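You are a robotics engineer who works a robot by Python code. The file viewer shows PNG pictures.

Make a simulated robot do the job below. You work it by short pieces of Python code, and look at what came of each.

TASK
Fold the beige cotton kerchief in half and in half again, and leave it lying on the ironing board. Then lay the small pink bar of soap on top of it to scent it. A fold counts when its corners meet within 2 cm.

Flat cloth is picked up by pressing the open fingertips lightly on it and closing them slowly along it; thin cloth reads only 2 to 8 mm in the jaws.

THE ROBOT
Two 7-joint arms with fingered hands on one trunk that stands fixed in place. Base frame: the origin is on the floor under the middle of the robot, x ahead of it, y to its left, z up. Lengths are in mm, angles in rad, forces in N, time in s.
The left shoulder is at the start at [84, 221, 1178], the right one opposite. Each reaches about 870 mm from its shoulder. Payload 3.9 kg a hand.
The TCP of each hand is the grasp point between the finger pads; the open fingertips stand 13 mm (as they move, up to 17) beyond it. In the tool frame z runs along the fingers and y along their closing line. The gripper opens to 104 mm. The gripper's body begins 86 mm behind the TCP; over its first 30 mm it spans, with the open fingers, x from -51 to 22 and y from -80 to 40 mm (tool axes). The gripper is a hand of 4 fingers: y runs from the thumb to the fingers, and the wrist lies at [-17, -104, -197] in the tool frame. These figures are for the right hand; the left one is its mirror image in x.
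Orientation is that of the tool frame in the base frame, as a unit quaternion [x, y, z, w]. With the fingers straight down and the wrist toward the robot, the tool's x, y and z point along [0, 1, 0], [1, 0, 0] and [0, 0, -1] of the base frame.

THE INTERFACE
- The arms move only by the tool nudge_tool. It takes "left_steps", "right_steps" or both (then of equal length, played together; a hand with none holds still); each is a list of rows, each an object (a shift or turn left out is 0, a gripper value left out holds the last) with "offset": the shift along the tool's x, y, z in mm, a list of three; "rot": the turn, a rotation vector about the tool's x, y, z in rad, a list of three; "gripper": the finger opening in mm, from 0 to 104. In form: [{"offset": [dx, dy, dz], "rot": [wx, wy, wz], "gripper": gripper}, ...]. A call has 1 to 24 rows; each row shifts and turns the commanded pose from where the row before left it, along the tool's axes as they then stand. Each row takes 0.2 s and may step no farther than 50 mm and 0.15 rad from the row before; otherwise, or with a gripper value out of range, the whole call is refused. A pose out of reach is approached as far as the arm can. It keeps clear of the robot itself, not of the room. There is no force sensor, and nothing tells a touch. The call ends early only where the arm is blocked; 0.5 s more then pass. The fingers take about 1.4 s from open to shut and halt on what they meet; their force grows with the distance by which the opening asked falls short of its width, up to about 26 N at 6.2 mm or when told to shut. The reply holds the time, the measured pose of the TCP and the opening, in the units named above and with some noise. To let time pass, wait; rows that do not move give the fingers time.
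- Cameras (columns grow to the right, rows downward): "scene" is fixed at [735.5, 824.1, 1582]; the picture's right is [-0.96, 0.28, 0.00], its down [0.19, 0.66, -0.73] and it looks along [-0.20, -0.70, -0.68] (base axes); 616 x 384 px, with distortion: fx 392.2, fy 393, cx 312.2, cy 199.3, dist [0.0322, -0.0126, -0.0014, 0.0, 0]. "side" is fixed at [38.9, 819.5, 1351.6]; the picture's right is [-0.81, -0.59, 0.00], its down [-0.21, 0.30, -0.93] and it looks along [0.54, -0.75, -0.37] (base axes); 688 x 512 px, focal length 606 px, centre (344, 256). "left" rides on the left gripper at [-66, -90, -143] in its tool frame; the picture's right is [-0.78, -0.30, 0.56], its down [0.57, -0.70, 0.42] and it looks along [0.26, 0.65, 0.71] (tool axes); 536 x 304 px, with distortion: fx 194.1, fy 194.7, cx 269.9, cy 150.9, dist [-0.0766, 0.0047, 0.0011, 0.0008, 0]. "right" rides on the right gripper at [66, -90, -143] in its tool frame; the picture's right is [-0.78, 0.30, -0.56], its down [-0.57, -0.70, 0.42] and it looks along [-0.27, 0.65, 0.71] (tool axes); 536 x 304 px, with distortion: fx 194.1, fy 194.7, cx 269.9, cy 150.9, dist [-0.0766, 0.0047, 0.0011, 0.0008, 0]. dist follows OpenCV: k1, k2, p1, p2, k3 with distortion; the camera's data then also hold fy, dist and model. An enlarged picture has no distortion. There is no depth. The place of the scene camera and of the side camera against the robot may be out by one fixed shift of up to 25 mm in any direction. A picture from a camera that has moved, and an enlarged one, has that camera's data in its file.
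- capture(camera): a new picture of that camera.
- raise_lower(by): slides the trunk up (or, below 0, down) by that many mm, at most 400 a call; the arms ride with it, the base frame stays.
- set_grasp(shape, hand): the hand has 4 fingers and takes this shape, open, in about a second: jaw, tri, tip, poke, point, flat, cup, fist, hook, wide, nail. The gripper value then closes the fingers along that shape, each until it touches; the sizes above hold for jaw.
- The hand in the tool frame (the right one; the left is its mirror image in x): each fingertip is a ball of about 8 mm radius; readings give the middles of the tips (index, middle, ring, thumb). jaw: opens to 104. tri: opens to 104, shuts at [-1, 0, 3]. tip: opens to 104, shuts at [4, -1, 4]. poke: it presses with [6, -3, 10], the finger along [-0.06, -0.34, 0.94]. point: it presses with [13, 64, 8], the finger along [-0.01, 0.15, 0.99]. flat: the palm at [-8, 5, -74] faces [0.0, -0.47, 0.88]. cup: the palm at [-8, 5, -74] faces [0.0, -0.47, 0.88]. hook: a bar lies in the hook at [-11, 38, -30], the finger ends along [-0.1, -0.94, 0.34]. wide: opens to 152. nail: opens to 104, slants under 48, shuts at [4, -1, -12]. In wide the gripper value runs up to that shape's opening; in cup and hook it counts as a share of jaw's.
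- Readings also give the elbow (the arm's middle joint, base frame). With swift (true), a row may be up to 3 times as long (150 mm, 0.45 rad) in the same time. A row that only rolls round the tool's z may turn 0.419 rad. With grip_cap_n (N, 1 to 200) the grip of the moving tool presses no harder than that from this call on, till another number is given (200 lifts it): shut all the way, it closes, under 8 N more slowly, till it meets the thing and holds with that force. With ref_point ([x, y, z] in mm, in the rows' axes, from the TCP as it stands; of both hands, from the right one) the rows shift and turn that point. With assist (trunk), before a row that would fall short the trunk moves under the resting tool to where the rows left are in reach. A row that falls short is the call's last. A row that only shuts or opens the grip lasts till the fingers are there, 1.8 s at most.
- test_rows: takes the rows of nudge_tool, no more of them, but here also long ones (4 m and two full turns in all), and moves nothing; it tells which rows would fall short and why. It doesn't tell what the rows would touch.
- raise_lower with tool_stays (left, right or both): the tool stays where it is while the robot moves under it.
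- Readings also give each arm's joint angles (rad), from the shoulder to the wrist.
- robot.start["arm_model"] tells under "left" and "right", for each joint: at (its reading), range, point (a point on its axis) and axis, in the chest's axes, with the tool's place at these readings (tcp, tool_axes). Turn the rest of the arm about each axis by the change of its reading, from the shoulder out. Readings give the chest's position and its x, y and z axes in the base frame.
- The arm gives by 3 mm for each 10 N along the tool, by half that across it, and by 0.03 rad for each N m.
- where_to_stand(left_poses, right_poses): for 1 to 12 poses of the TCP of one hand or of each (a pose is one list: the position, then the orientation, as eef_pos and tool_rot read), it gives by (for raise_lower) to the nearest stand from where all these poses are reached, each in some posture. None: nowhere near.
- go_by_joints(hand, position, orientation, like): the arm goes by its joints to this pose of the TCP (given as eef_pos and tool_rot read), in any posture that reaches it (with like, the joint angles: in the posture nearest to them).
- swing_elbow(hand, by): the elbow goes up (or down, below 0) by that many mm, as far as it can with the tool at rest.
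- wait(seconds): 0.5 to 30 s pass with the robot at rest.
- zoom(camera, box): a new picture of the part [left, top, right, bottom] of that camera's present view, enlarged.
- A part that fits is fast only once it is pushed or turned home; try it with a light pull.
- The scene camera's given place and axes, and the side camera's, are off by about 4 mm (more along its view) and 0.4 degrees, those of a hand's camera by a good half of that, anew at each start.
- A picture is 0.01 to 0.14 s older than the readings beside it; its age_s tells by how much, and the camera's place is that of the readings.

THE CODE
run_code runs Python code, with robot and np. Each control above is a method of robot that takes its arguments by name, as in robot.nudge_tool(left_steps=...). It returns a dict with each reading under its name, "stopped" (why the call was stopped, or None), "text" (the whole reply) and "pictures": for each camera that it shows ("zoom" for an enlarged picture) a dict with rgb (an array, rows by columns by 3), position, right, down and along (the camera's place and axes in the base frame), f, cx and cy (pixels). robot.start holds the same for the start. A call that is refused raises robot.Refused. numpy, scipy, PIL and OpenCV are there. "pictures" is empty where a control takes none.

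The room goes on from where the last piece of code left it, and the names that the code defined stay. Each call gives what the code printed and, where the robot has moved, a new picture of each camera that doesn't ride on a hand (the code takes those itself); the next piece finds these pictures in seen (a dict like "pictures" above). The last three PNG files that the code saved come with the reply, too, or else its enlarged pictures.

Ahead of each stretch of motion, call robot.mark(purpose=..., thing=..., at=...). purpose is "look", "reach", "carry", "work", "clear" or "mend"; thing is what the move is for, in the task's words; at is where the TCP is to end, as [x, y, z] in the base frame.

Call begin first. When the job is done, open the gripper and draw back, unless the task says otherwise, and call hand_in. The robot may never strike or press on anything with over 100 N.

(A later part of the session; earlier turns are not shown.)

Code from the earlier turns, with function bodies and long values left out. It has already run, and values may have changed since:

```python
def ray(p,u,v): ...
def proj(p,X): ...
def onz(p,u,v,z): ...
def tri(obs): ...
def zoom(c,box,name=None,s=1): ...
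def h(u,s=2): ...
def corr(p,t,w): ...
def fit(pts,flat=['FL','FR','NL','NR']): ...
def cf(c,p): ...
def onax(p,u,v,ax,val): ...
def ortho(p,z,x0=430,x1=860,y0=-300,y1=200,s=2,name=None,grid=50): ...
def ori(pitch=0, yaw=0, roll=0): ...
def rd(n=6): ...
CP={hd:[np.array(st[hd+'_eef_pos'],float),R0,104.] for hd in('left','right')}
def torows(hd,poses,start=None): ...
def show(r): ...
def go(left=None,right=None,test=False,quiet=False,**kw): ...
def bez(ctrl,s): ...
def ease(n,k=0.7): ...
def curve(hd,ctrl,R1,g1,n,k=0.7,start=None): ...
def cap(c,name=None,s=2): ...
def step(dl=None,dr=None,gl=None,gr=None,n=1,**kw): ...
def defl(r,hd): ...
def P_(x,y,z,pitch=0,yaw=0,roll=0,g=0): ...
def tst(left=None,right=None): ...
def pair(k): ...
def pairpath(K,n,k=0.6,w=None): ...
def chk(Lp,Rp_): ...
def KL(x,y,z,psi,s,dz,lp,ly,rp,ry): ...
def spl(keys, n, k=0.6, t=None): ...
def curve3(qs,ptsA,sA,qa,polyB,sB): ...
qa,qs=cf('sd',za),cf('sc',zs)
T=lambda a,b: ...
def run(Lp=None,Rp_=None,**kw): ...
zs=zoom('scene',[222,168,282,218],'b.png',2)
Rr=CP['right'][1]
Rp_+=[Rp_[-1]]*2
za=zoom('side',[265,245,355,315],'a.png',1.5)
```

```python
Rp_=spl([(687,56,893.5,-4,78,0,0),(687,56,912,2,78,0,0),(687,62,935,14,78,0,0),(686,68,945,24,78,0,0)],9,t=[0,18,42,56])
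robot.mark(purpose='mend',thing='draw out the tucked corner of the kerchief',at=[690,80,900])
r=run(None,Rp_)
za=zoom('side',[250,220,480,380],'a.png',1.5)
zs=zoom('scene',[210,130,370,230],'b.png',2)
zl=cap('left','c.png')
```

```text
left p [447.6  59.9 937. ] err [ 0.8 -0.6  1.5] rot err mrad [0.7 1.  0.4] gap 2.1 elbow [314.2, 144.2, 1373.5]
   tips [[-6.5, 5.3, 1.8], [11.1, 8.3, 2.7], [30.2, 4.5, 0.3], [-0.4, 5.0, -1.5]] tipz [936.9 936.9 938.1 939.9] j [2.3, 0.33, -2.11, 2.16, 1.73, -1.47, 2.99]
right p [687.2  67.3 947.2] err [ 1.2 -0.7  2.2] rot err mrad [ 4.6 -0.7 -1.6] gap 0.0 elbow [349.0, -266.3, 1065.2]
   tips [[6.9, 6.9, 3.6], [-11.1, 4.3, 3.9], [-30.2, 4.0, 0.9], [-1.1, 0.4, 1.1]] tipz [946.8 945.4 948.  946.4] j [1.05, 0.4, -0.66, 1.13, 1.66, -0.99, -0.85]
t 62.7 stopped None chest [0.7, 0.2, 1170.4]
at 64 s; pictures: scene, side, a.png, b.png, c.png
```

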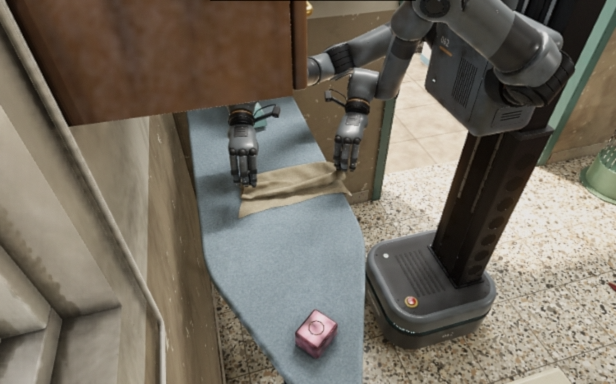

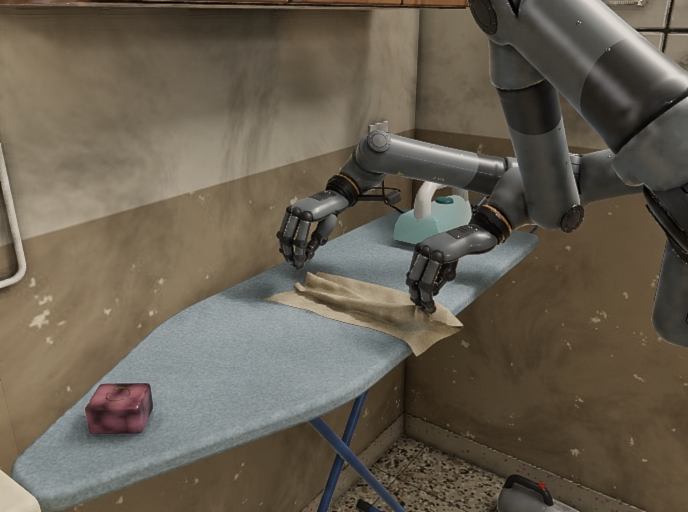

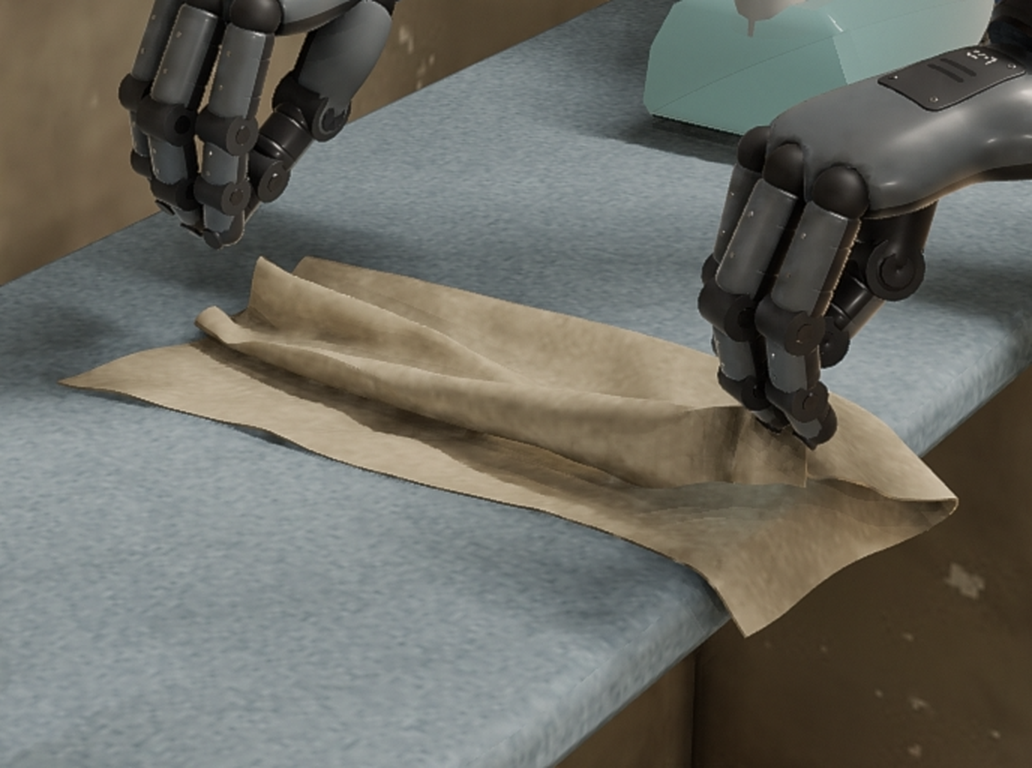

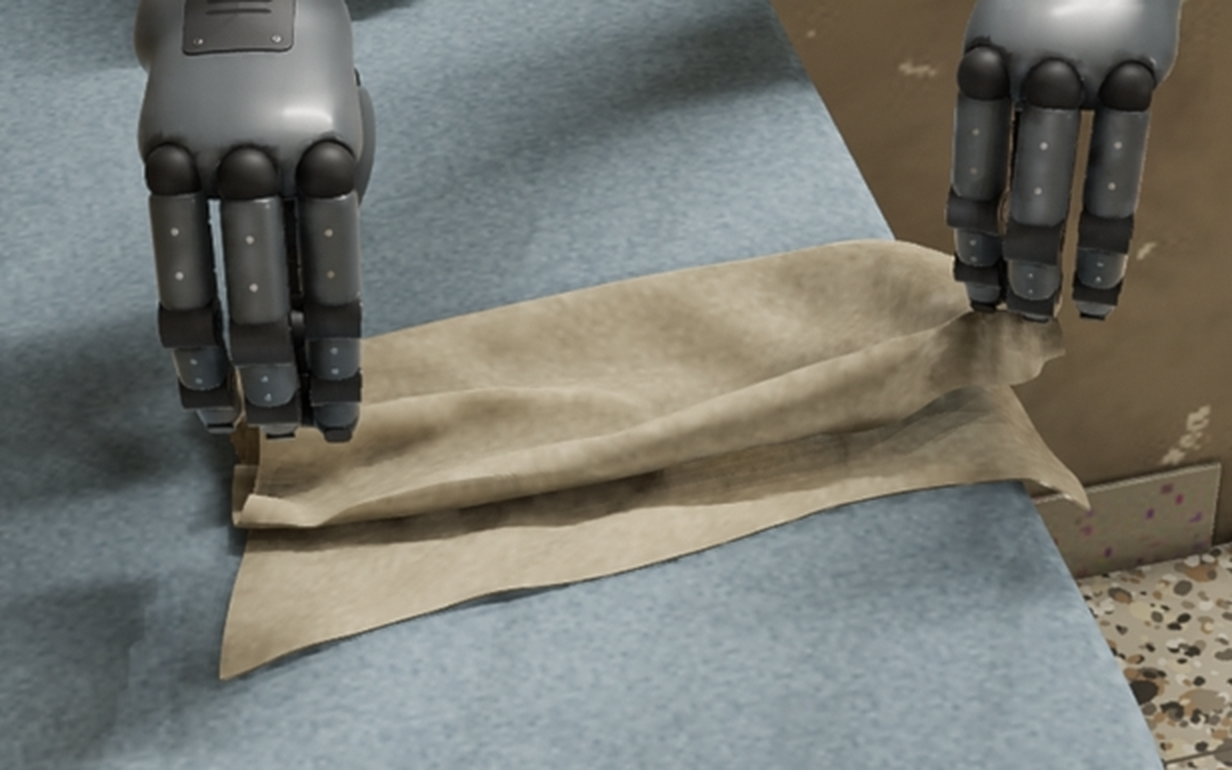

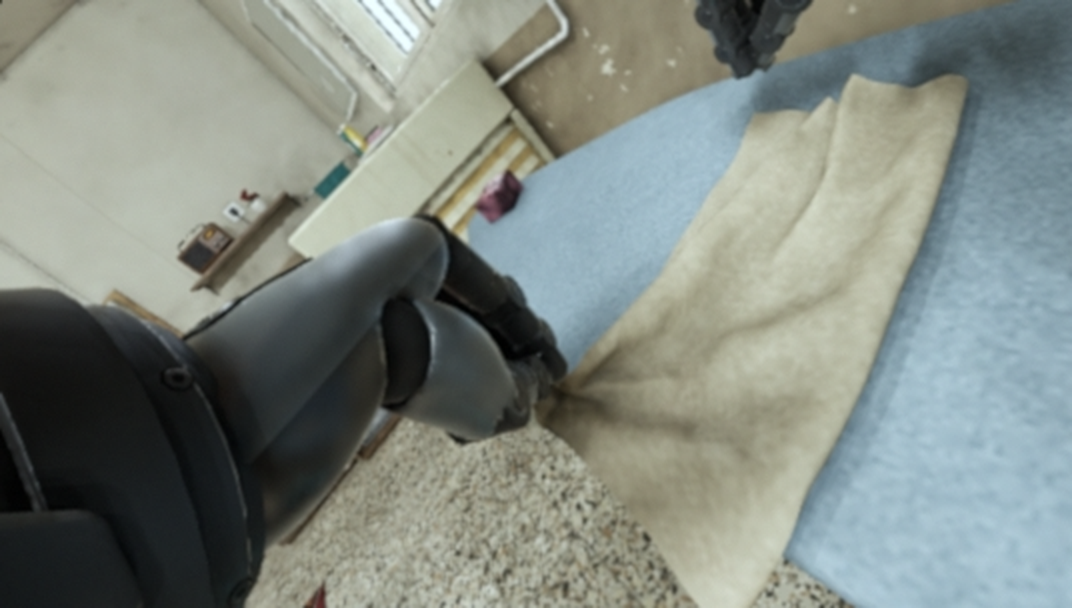

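```python
za=zoom('side',[275,255,355,315],'a.png',1.5)
zs=zoom('scene',[228,168,288,218],'b.png',2)
zr=zoom('right',[200,140,330,290],'c.png',2)
```

```text
at 67 s; pictures: a.png, b.png, c.png
```

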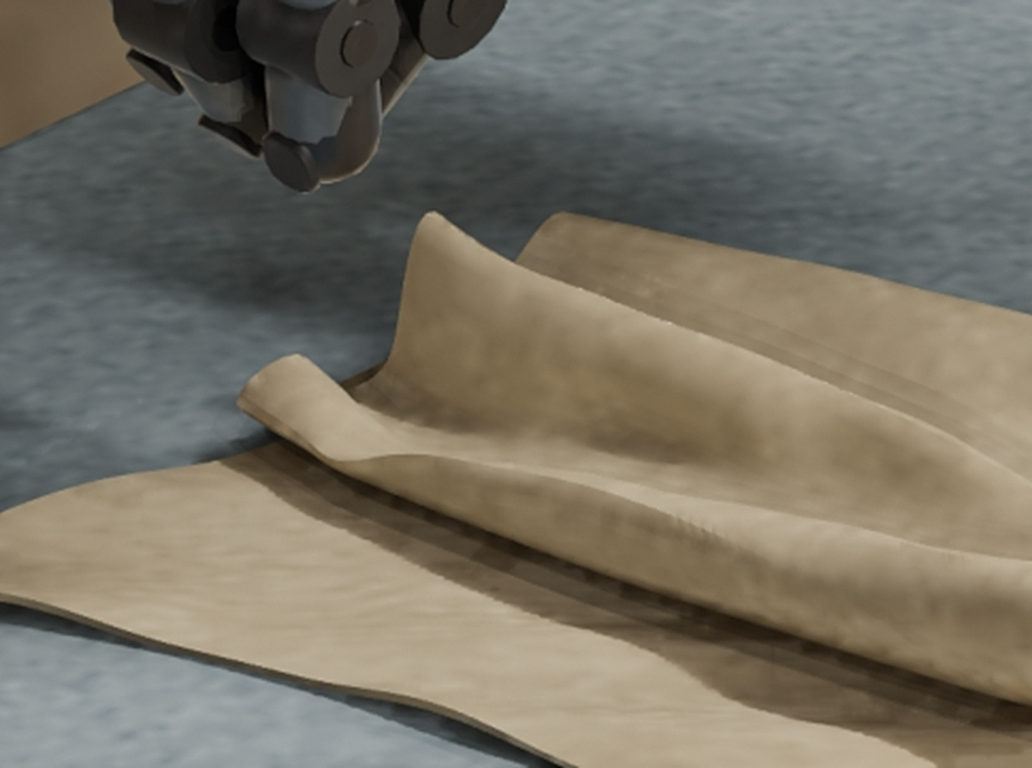

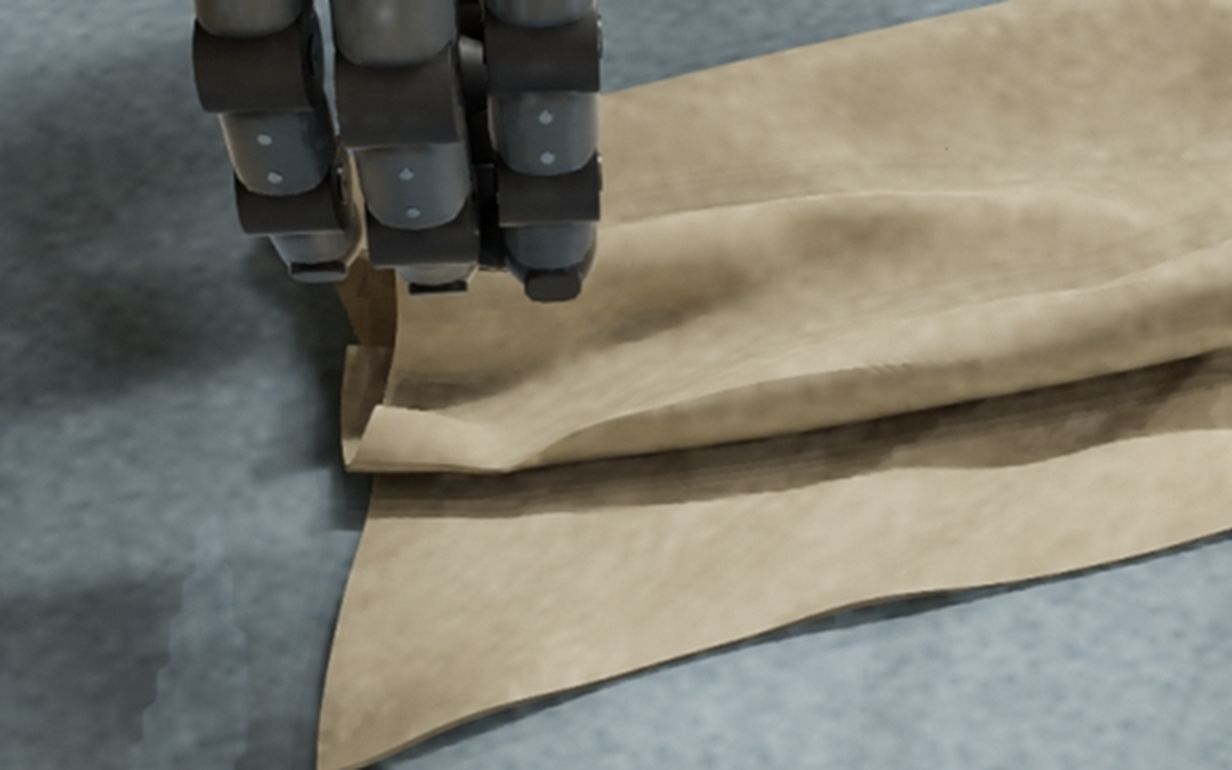

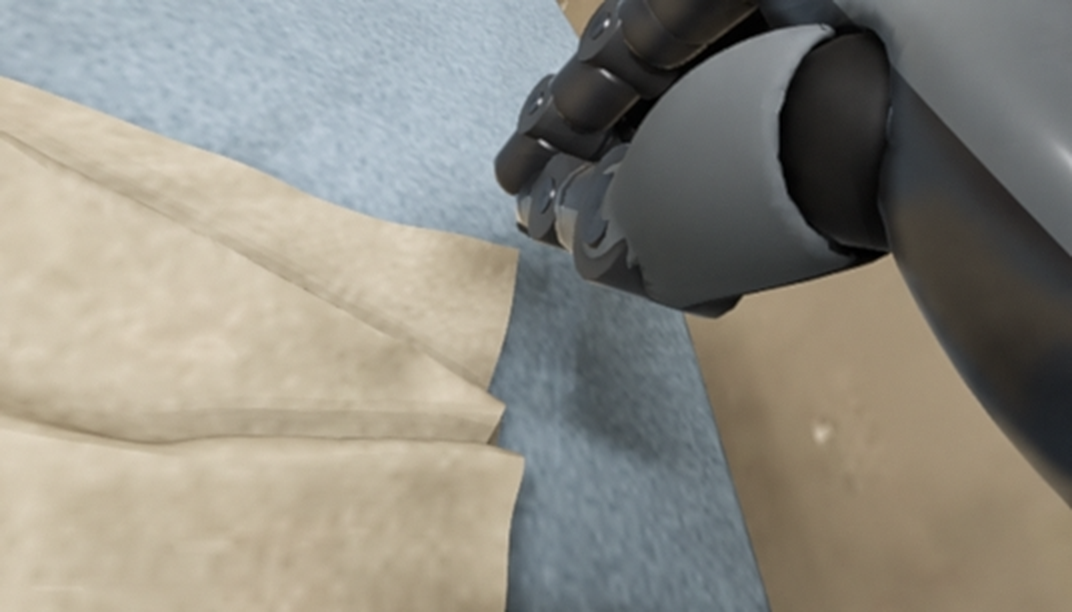

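```python
robot.mark(purpose='mend',thing='pinch the standing pleat of the kerchief',at=[683,28,899])
Rp_=spl([(686,68,945,24,78,0,0),(684,42,942,12,79,0,26),(683,29,928,4,80,0,26),(683,28,912,3,80,0,26),(683,28,897,3,80,0,26)],11,t=[0,28,48,64,79])
r=run(None,Rp_)
za=zoom('side',[275,255,355,315],'a.png',1.5)
p,Rr,_=CP['right']
r=run(None,[(p,Rr,g) for g in (22,18,14,10.5,7,3.5,0,0,0)])
zb_=zoom('side',[275,255,355,315],'b.png',1.5)
zl=zoom('left',[370,20,520,130],'c.png',2)
```

```text
left p [447.7  59.9 937. ] err [ 0.9 -0.6  1.5] rot err mrad [0.7 1.  0.4] gap 2.1 elbow [314.2, 144.2, 1373.5]
   tips [[-6.5, 5.3, 1.8], [11.1, 8.3, 2.7], [30.2, 4.5, 0.3], [-0.4, 5.0, -1.5]] tipz [936.9 936.9 938.1 939.9] j [2.3, 0.33, -2.11, 2.16, 1.73, -1.47, 2.99]
right p [683.5  28.3 897.6] err [0.5 0.3 0.6] rot err mrad [ 5.7 -2.1  4.2] gap 25.8 elbow [363.5, -243.9, 1089.6]
   tips [[9.3, 21.3, 4.0], [-11.4, 21.3, 4.0], [-31.0, 20.4, -0.3], [-0.1, -20.8, 3.2]] tipz [894.8 894.9 899.1 893.2] j [1.17, 0.37, -0.82, 0.99, 1.52, -1.16, -0.78]
t 69.8 stopped None chest [0.7, 0.1, 1170.4]
left p [447.6  59.8 937. ] err [ 0.8 -0.7  1.5] rot err mrad [0.7 1.  0.4] gap 2.1 elbow [314.2, 144.2, 1373.5]
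   tips [[-6.5, 5.3, 1.8], [11.1, 8.3, 2.7], [30.2, 4.5, 0.3], [-0.4, 5.0, -1.5]] tipz [936.9 936.9 938.1 939.9] j [2.3, 0.33, -2.11, 2.16, 1.73, -1.47, 2.99]
right p [683.5  28.1 897.9] err [0.5 0.1 0.9] rot err mrad [ 5.5 -4.   4.2] gap 3.9 elbow [363.5, -243.9, 1089.6]
   tips [[8.1, 10.0, 4.3], [-11.6, 8.6, 2.2], [-30.0, 5.2, 0.1], [0.4, -1.2, 0.0]] tipz [894.2 896.2 898.2 897.8] j [1.17, 0.37, -0.82, 0.99, 1.52, -1.16, -0.78]
t 72.2 stopped None chest [0.6, 0.0, 1170.4]
at 72 s; pictures: scene, side, a.png, b.png, c.png
```

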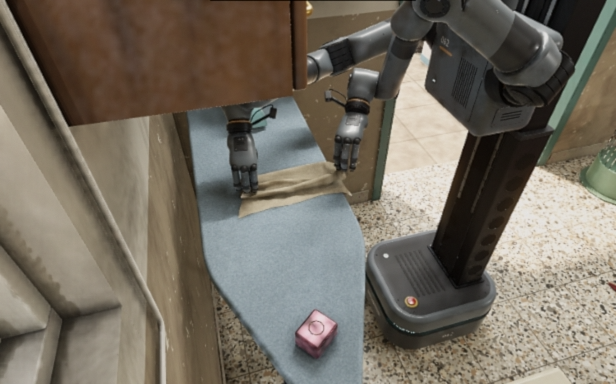

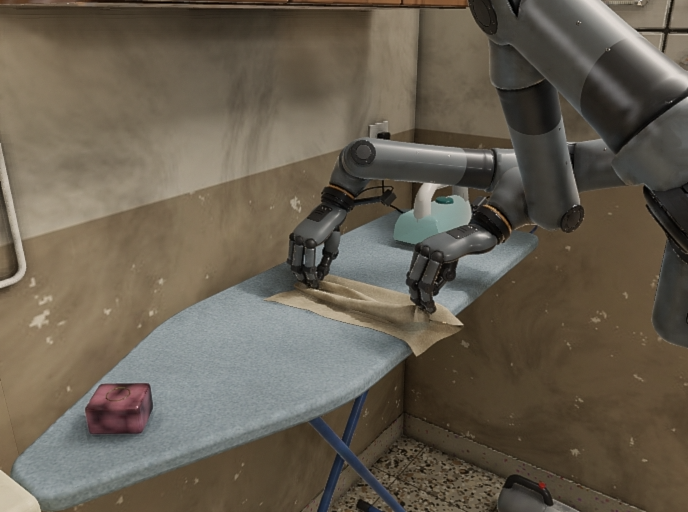

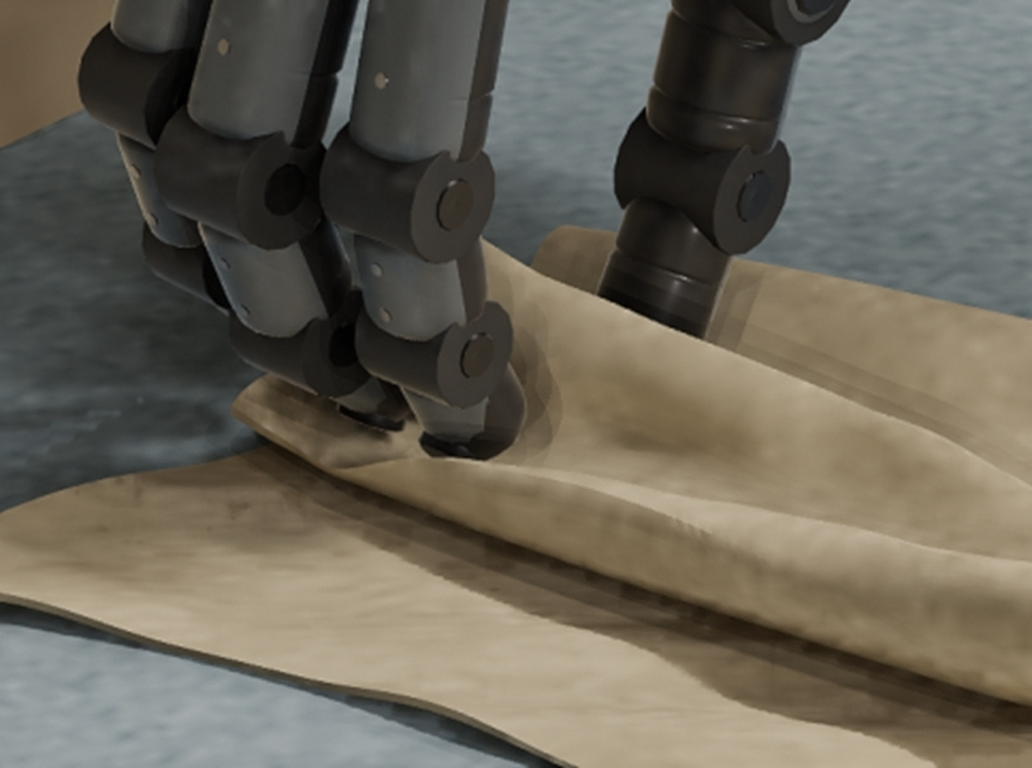

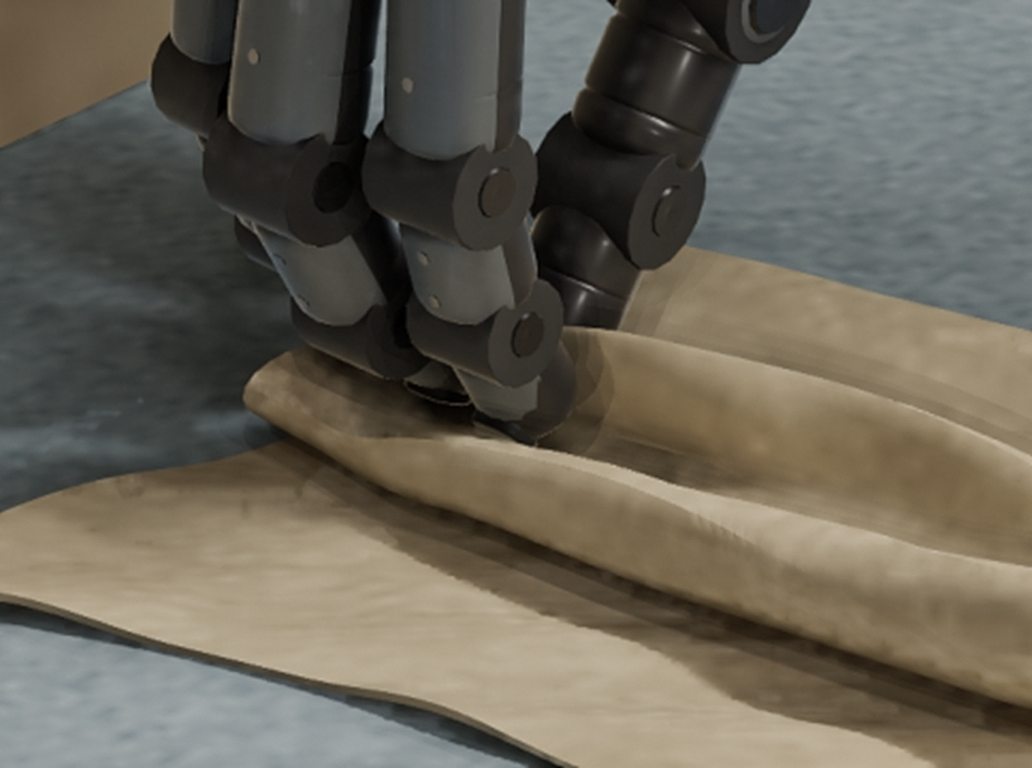

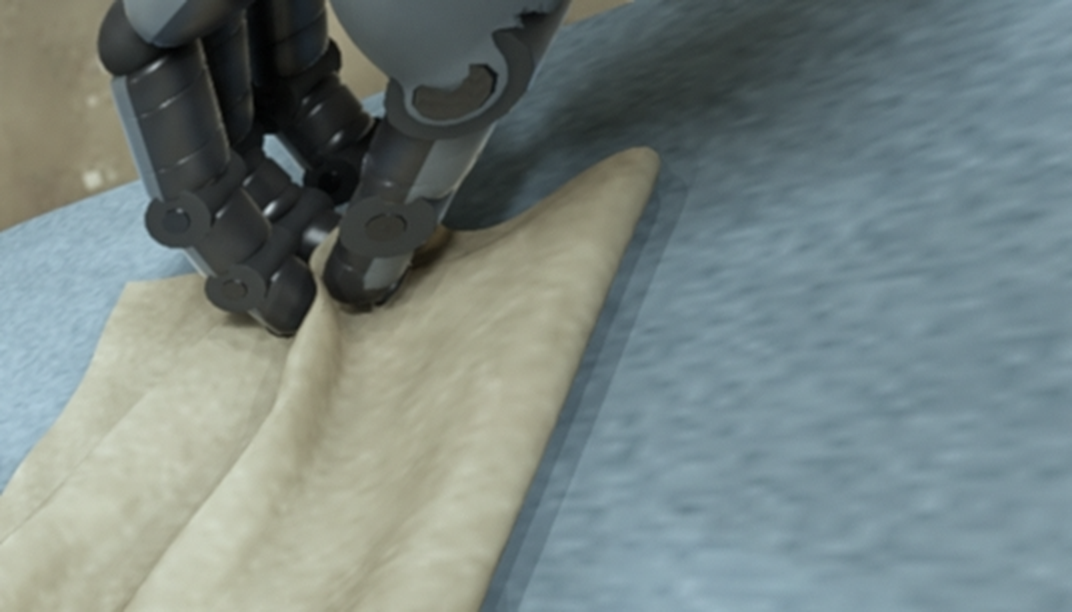

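```python
robot.mark(purpose='mend',thing='lift the kerchief corner to free its hem',at=[686,85,988])
Rp_=spl([(683,28,897,3,80,0,0),(683,31,925,6,80,0,0),(684,50,965,12,80,0,0),(685,85,988,18,80,0,0)],13,t=[0,28,72,114])
Lp=curve('left',[(446,68,946),(445,80,942)],ori(15,52),0,13)
print([round(np.linalg.norm(a[0]-b[0])) for a,b in zip(Lp,Rp_)])
r=run(Lp,Rp_)
za=zoom('side',[240,200,480,380],'a.png',1.5)
zs=zoom('scene',[210,130,370,230],'b.png',2)
zl=cap('left','c.png')
```

```text
[241, 240, 240, 239, 239, 239, 240, 240, 241, 242, 243, 244, 244]
left p [446.   79.6 943.5] err [ 1.  -0.4  1.5] rot err mrad [-3.5  5.7  6.6] gap 2.1 elbow [301.2, 174.9, 1392.3]
   tips [[-6.5, 5.3, 1.8], [11.1, 8.3, 2.7], [30.2, 4.5, 0.3], [-0.4, 5.0, -1.5]] tipz [943.1 943.  944.4 946.2] j [2.35, 0.45, -2.17, 2.31, 1.57, -1.37, 2.95]
right p [686.   83.6 989.9] err [ 1.  -1.4  1.9] rot err mrad [ 2.2 -0.6 -1.9] gap 0.6 elbow [367.8, -246.3, 1105.5]
   tips [[8.1, 10.0, 4.3], [-10.3, 8.1, 4.4], [-29.7, 3.6, 0.2], [0.3, -2.0, 0.6]] tipz [988.9 988.2 990.8 988.7] j [1.2, 0.37, -0.7, 1.08, 1.63, -1.09, -0.75]
t 75.3 stopped None chest [0.7, 0.4, 1170.3]
at 76 s; pictures: scene, side, a.png, b.png, c.png
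```

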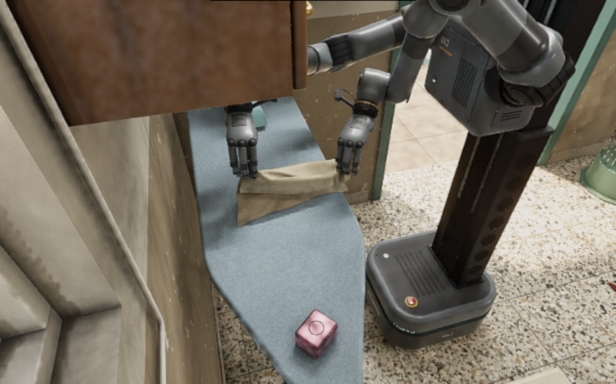

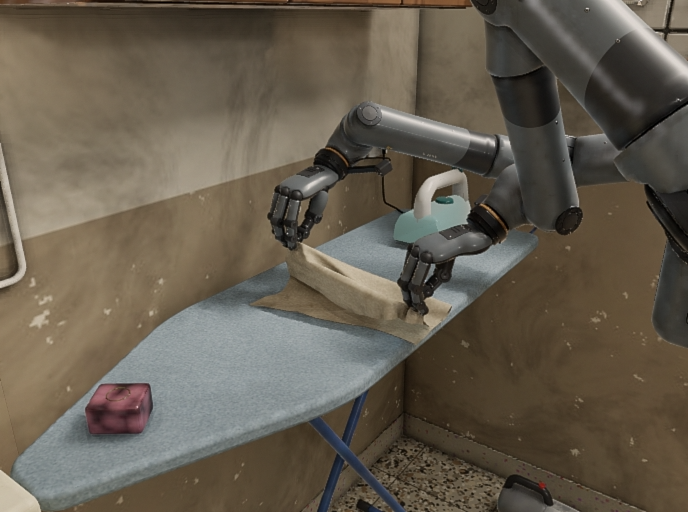

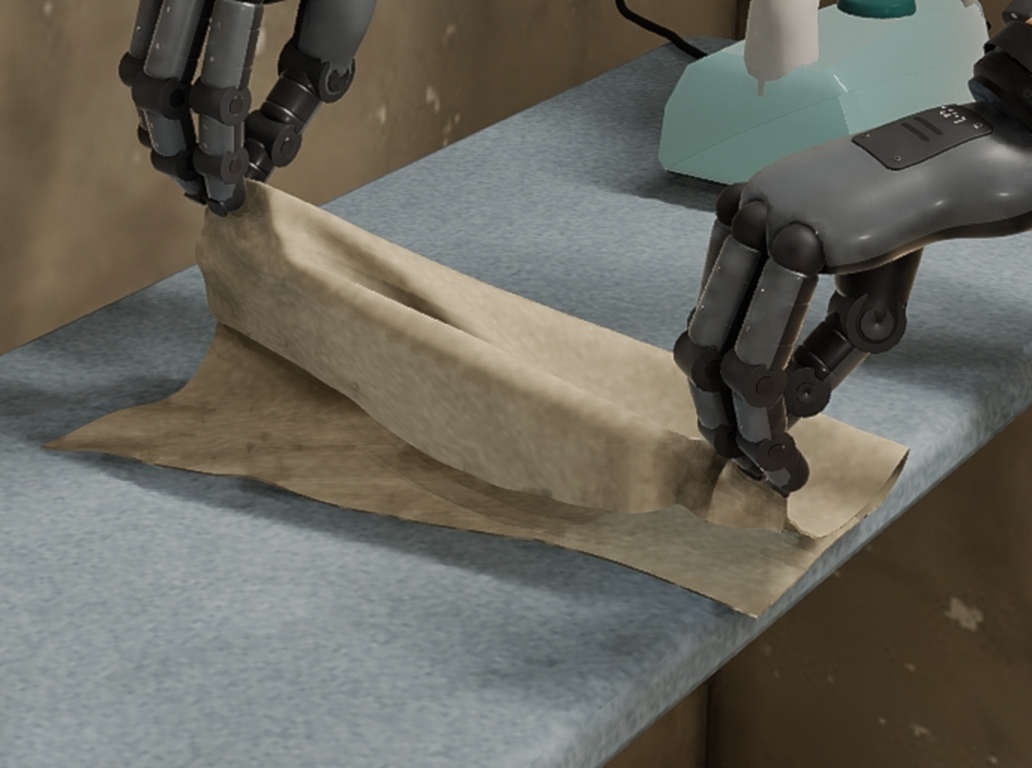

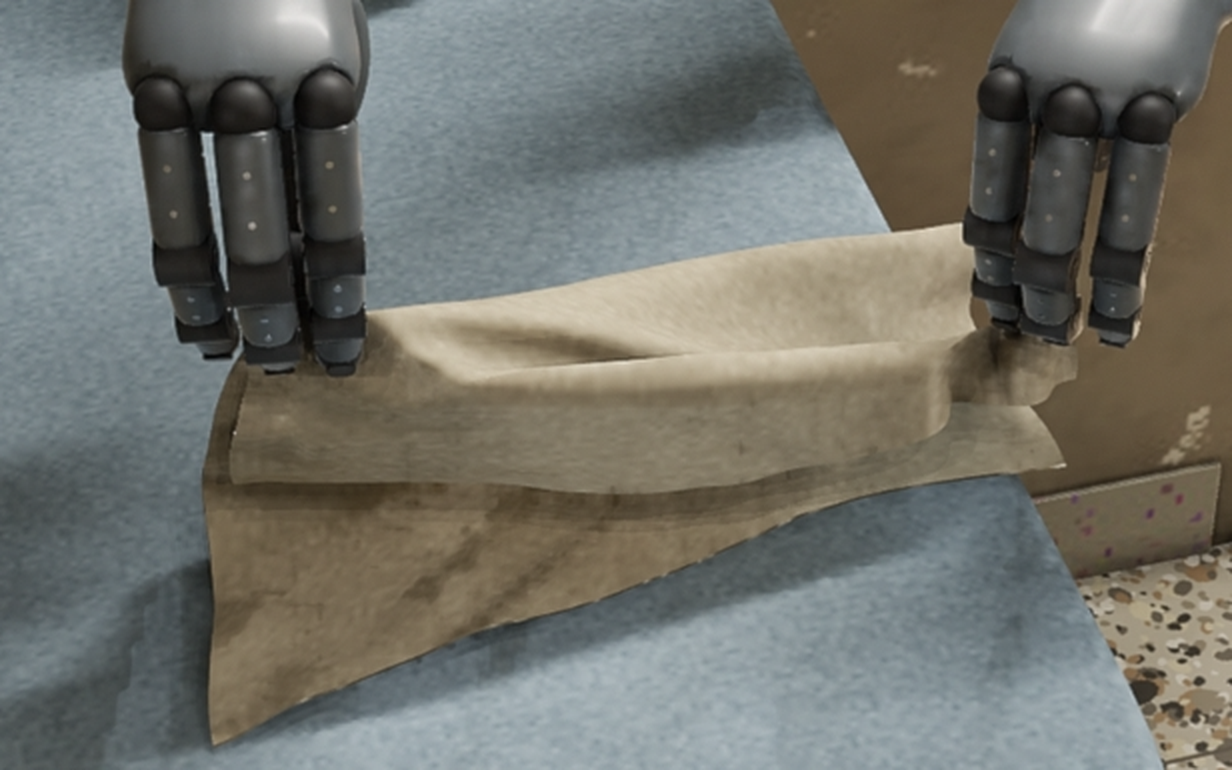

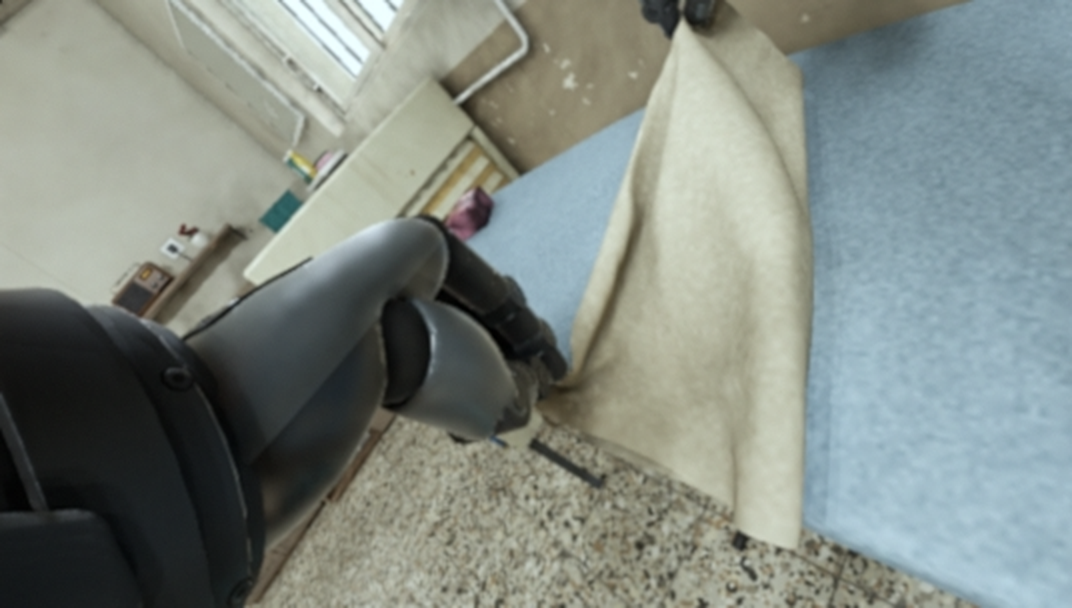

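```python
qa,qs=cf('sd',za),cf('sc',zs)
T=lambda a,b:tri([(qa,h(a[0],1.5),h(a[1],1.5)),(qs,h(b[0]),h(b[1]))])
print('NR',T((44,446),(214,746)),'NL',T((757,619),(1066,465)))
print('FR',T((216,321),(233,483)),'FL',T((783,533),(1077,377)))
print('hem',curve3(qs,[(350,482),(480,483),(640,493),(780,472),(930,438)],2,qa,[(216,321),(290,360),(355,396),(390,433),(450,466),(550,496),(640,513),(680,505)],1.5))
print('lower edge',curve3(qs,[(330,695),(480,633),(640,585),(780,525),(900,488)],2,qa,[(44,446),(140,461),(250,478),(350,508),(450,527),(560,546),(660,576),(757,619)],1.5))
print('bulb near',tri([(qa,h(909,1.5),h(450,1.5)),(zl,h(798),h(548))]))
zc=zoom('side',[245,230,345,320],'a.png',1.5)
zd=zoom('scene',[220,160,290,230],'b.png',2)
ze=zoom('side',[385,285,465,350],'c.png',1.5)
```

```text
NR (array([738.3, 149.1, 882.9]), [0.6, 0.6]) NL (array([435.6,  98.4, 880.9]), [0.2, 0.2])
FR (array([715.6,  66.1, 915.4]), [0.1, 0.1]) FL (array([431. ,  90.8, 913.5]), [0.1, 0.1])
hem [[678.9  78.  917.1   0.1]
 [628.7  26.6 859.5   0.1]
 [585.3  91.1 899.8   0. ]
 [538.1  96.3 901.8   0.3]
 [487.9 103.4 910.6   0.3]]
lower edge [[699.8 140.2 885.1   0.1]
 [648.5 127.9 886.8   0.2]
 [592.6 118.  884.1   0.1]
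 [539.5 100.9 882.1   0.4]
 [495.   95.  882.6   0.3]]
bulb near (array([436.8, -22.2, 899.3]), [0.2, 0.2])
at 76 s; pictures: a.png, b.png, c.png
```

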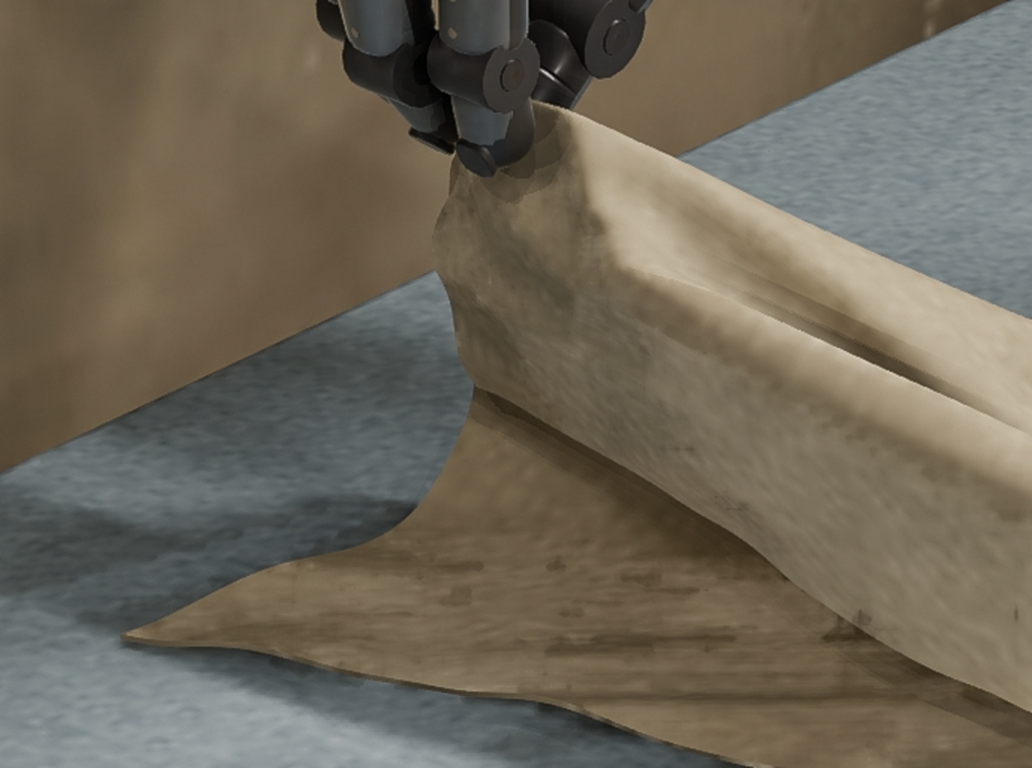

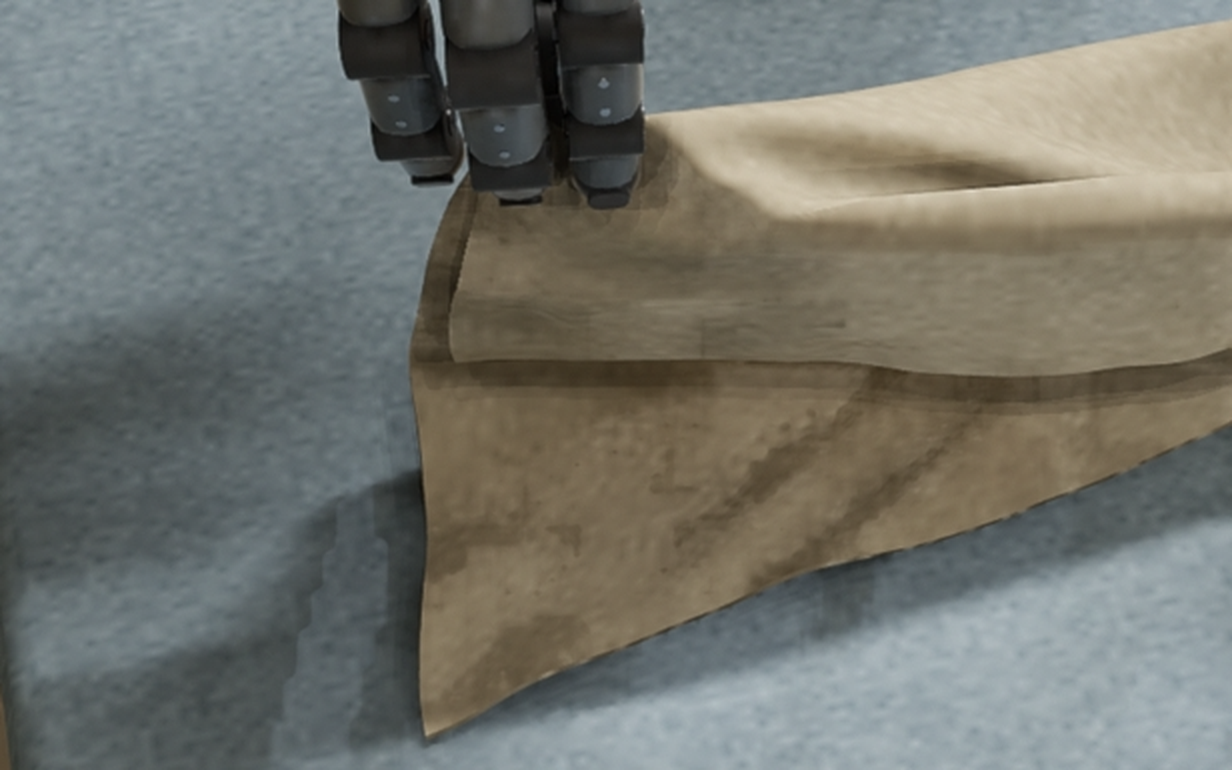

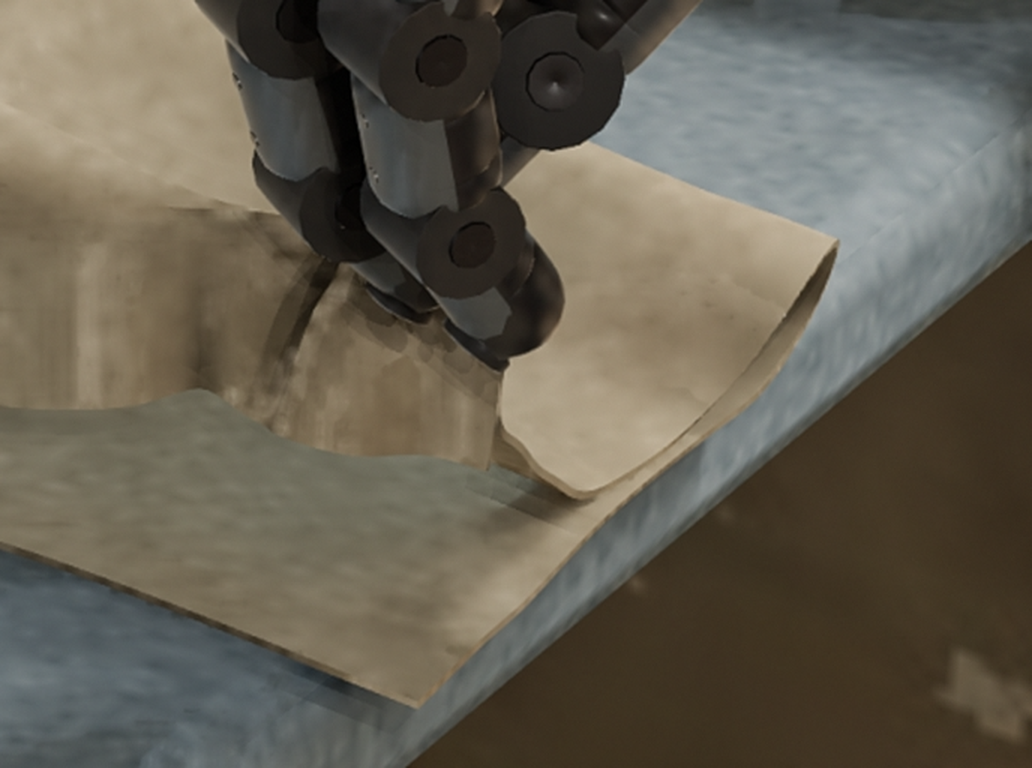

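```python
robot.mark(purpose='work',thing='fold the kerchief in half (bring the hem over the lower edge)',at=[700,152,974])
Rp_=curve('right',[(693,120,984),(700,152,974)],ori(34,79),0,10)
Lp=curve('left',[(452,92,950),(456,102,950)],ori(17,50),0,10)
print([round(np.linalg.norm(a[0]-b[0])) for a,b in zip(Lp,Rp_)])
r=run(Lp,Rp_)
za=zoom('side',[220,215,460,380],'a.png',1.5)
zs=zoom('scene',[210,140,370,240],'b.png',2)
zl=cap('left','c.png')
```

```text
[244, 245, 245, 245, 246, 247, 248, 249, 250, 250]
left p [456.5 102.5 951.1] err [0.5 0.5 1.1] rot err mrad [0.2 0.4 4.8] gap 2.1 elbow [297.0, 181.7, 1401.5]
   tips [[-6.5, 5.3, 1.8], [11.1, 8.3, 2.7], [30.2, 4.5, 0.3], [-0.4, 5.0, -1.5]] tipz [950.9 950.9 952.1 954. ] j [2.38, 0.48, -2.25, 2.36, 1.5, -1.35, 2.94]
right p [700.1 151.9 975.8] err [ 0.1 -0.1  1.8] rot err mrad [ 0.3  4.6 -1.4] gap 0.6 elbow [363.1, -195.9, 1084.3]
   tips [[8.1, 10.0, 4.3], [-10.3, 8.1, 4.4], [-29.7, 3.6, 0.2], [0.3, -2.0, 0.6]] tipz [977.9 976.6 977.5 974.2] j [1.17, 0.18, -0.56, 0.86, 1.73, -0.93, -1.02]
t 77.9 stopped None chest [0.8, 0.4, 1170.8]
at 79 s; pictures: scene, side, a.png, b.png, c.png
```

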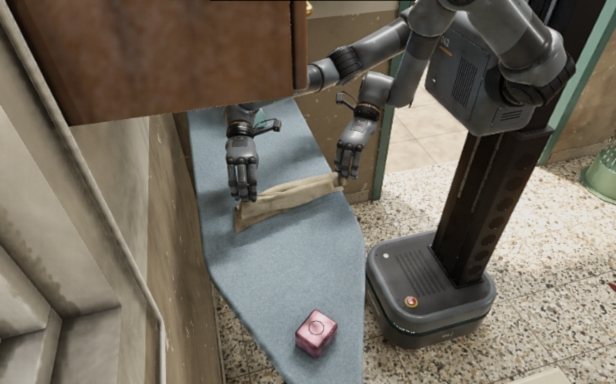

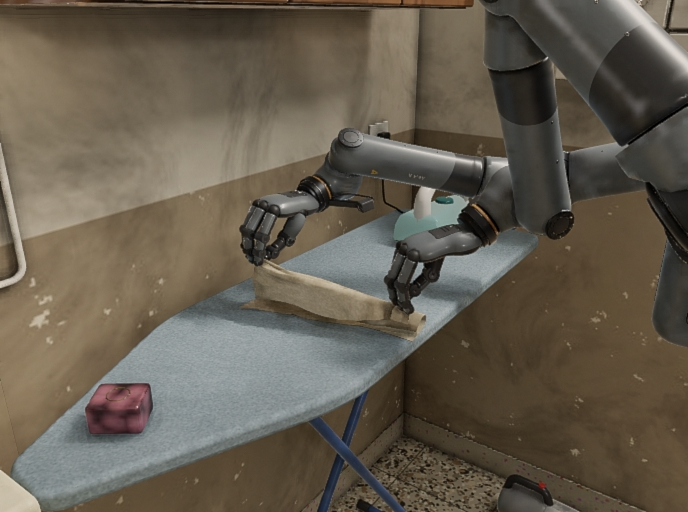

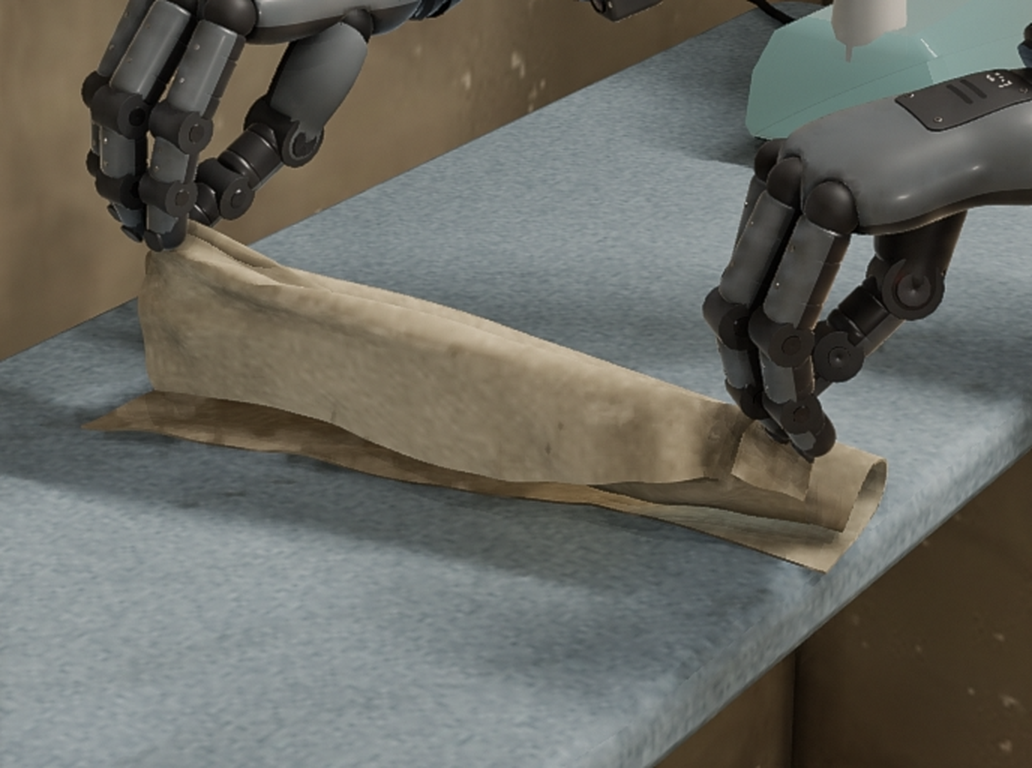

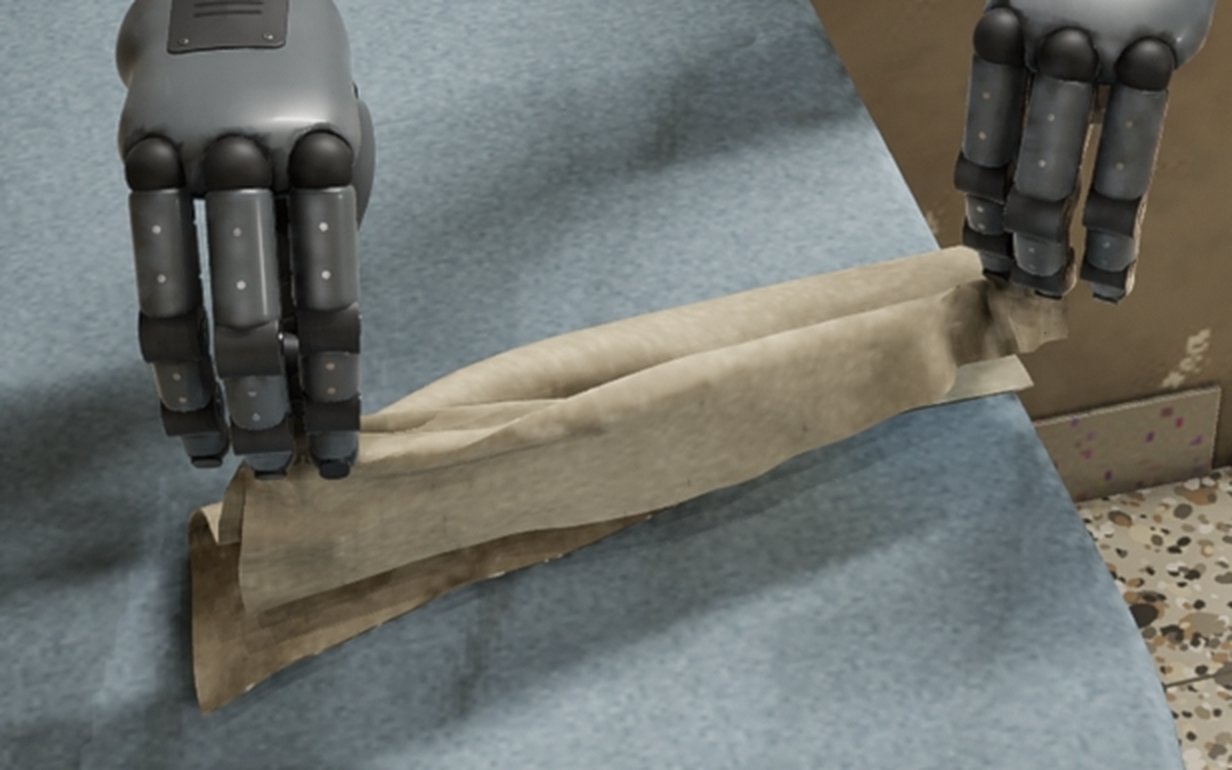

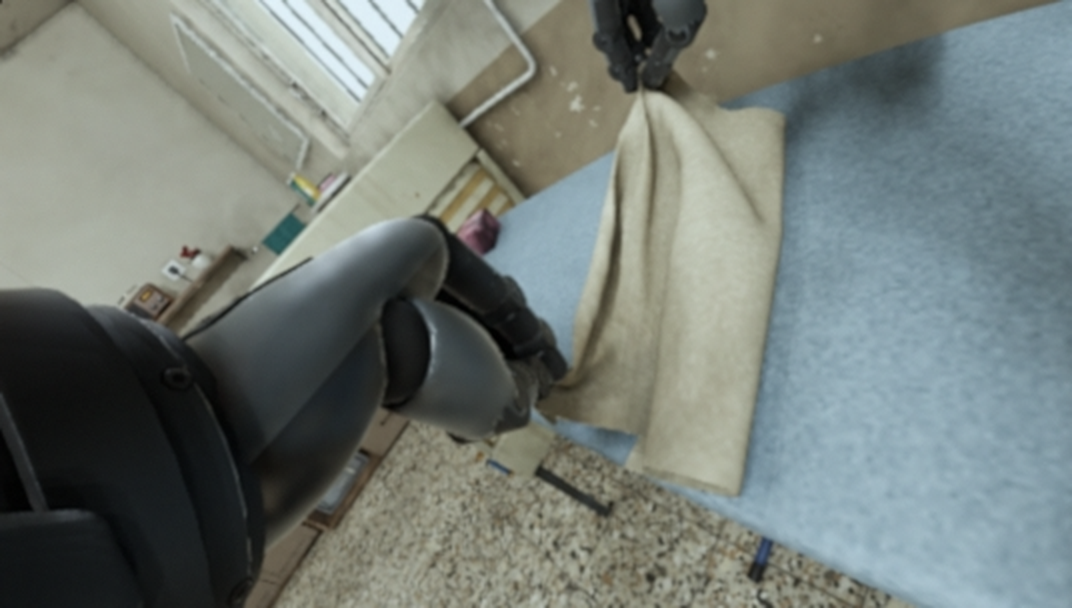

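```python
qa,qs=cf('sd',za),cf('sc',zs)
print('NR',T((82,428),(203,714)),'NL',T((825,571),(1034,386)))
print('FR',T((152,389),(244,612)),'FL',T((805,501),(1069,337)))
print('hem',curve3(qs,[(340,583),(450,552),(620,519),(760,476),(860,430),(940,400)],2,qa,[(152,389),(240,398),(320,418),(380,446),(440,467),(500,480),(600,485),(715,478)],1.5))
print('bulb near',tri([(qa,h(885,1.5),h(462,1.5)),(zl,h(741),h(494))]),'bulb far',tri([(qs,h(195),h(512)),(zl,h(785),h(115))]))
zc=zoom('side',[225,245,315,325],'a.png',1.5)
zd=zoom('scene',[220,180,290,240],'b.png',2)
ze=zoom('side',[370,290,450,350],'c.png',1.5)
```

```text
NR (array([744.3, 167.7, 882.9]), [0.1, 0.1]) NL (array([446.2,  94.9, 882.3]), [0.4, 0.4])
FR (array([726.2, 144.1, 897.3]), [1.4, 1.4]) FL (array([443.6, 115.7, 920.7]), [0.0, 0.0])
hem [[695.1 141.7 901.1   0.3]
 [659.7 142.4 905.6   0.2]
 [603.6 137.6 900.3   0.2]
 [555.3 132.5 901.8   0.2]
 [520.  128.  909.1   0.6]
 [494.5 132.9 920.1   0.2]]
bulb near (array([456.6,  29. , 895.1]), [1.7, 1.7]) bulb far (array([733.6,  87.8, 891.7]), [0.8, 0.8])
at 84 s; pictures: a.png, b.png, c.png
```

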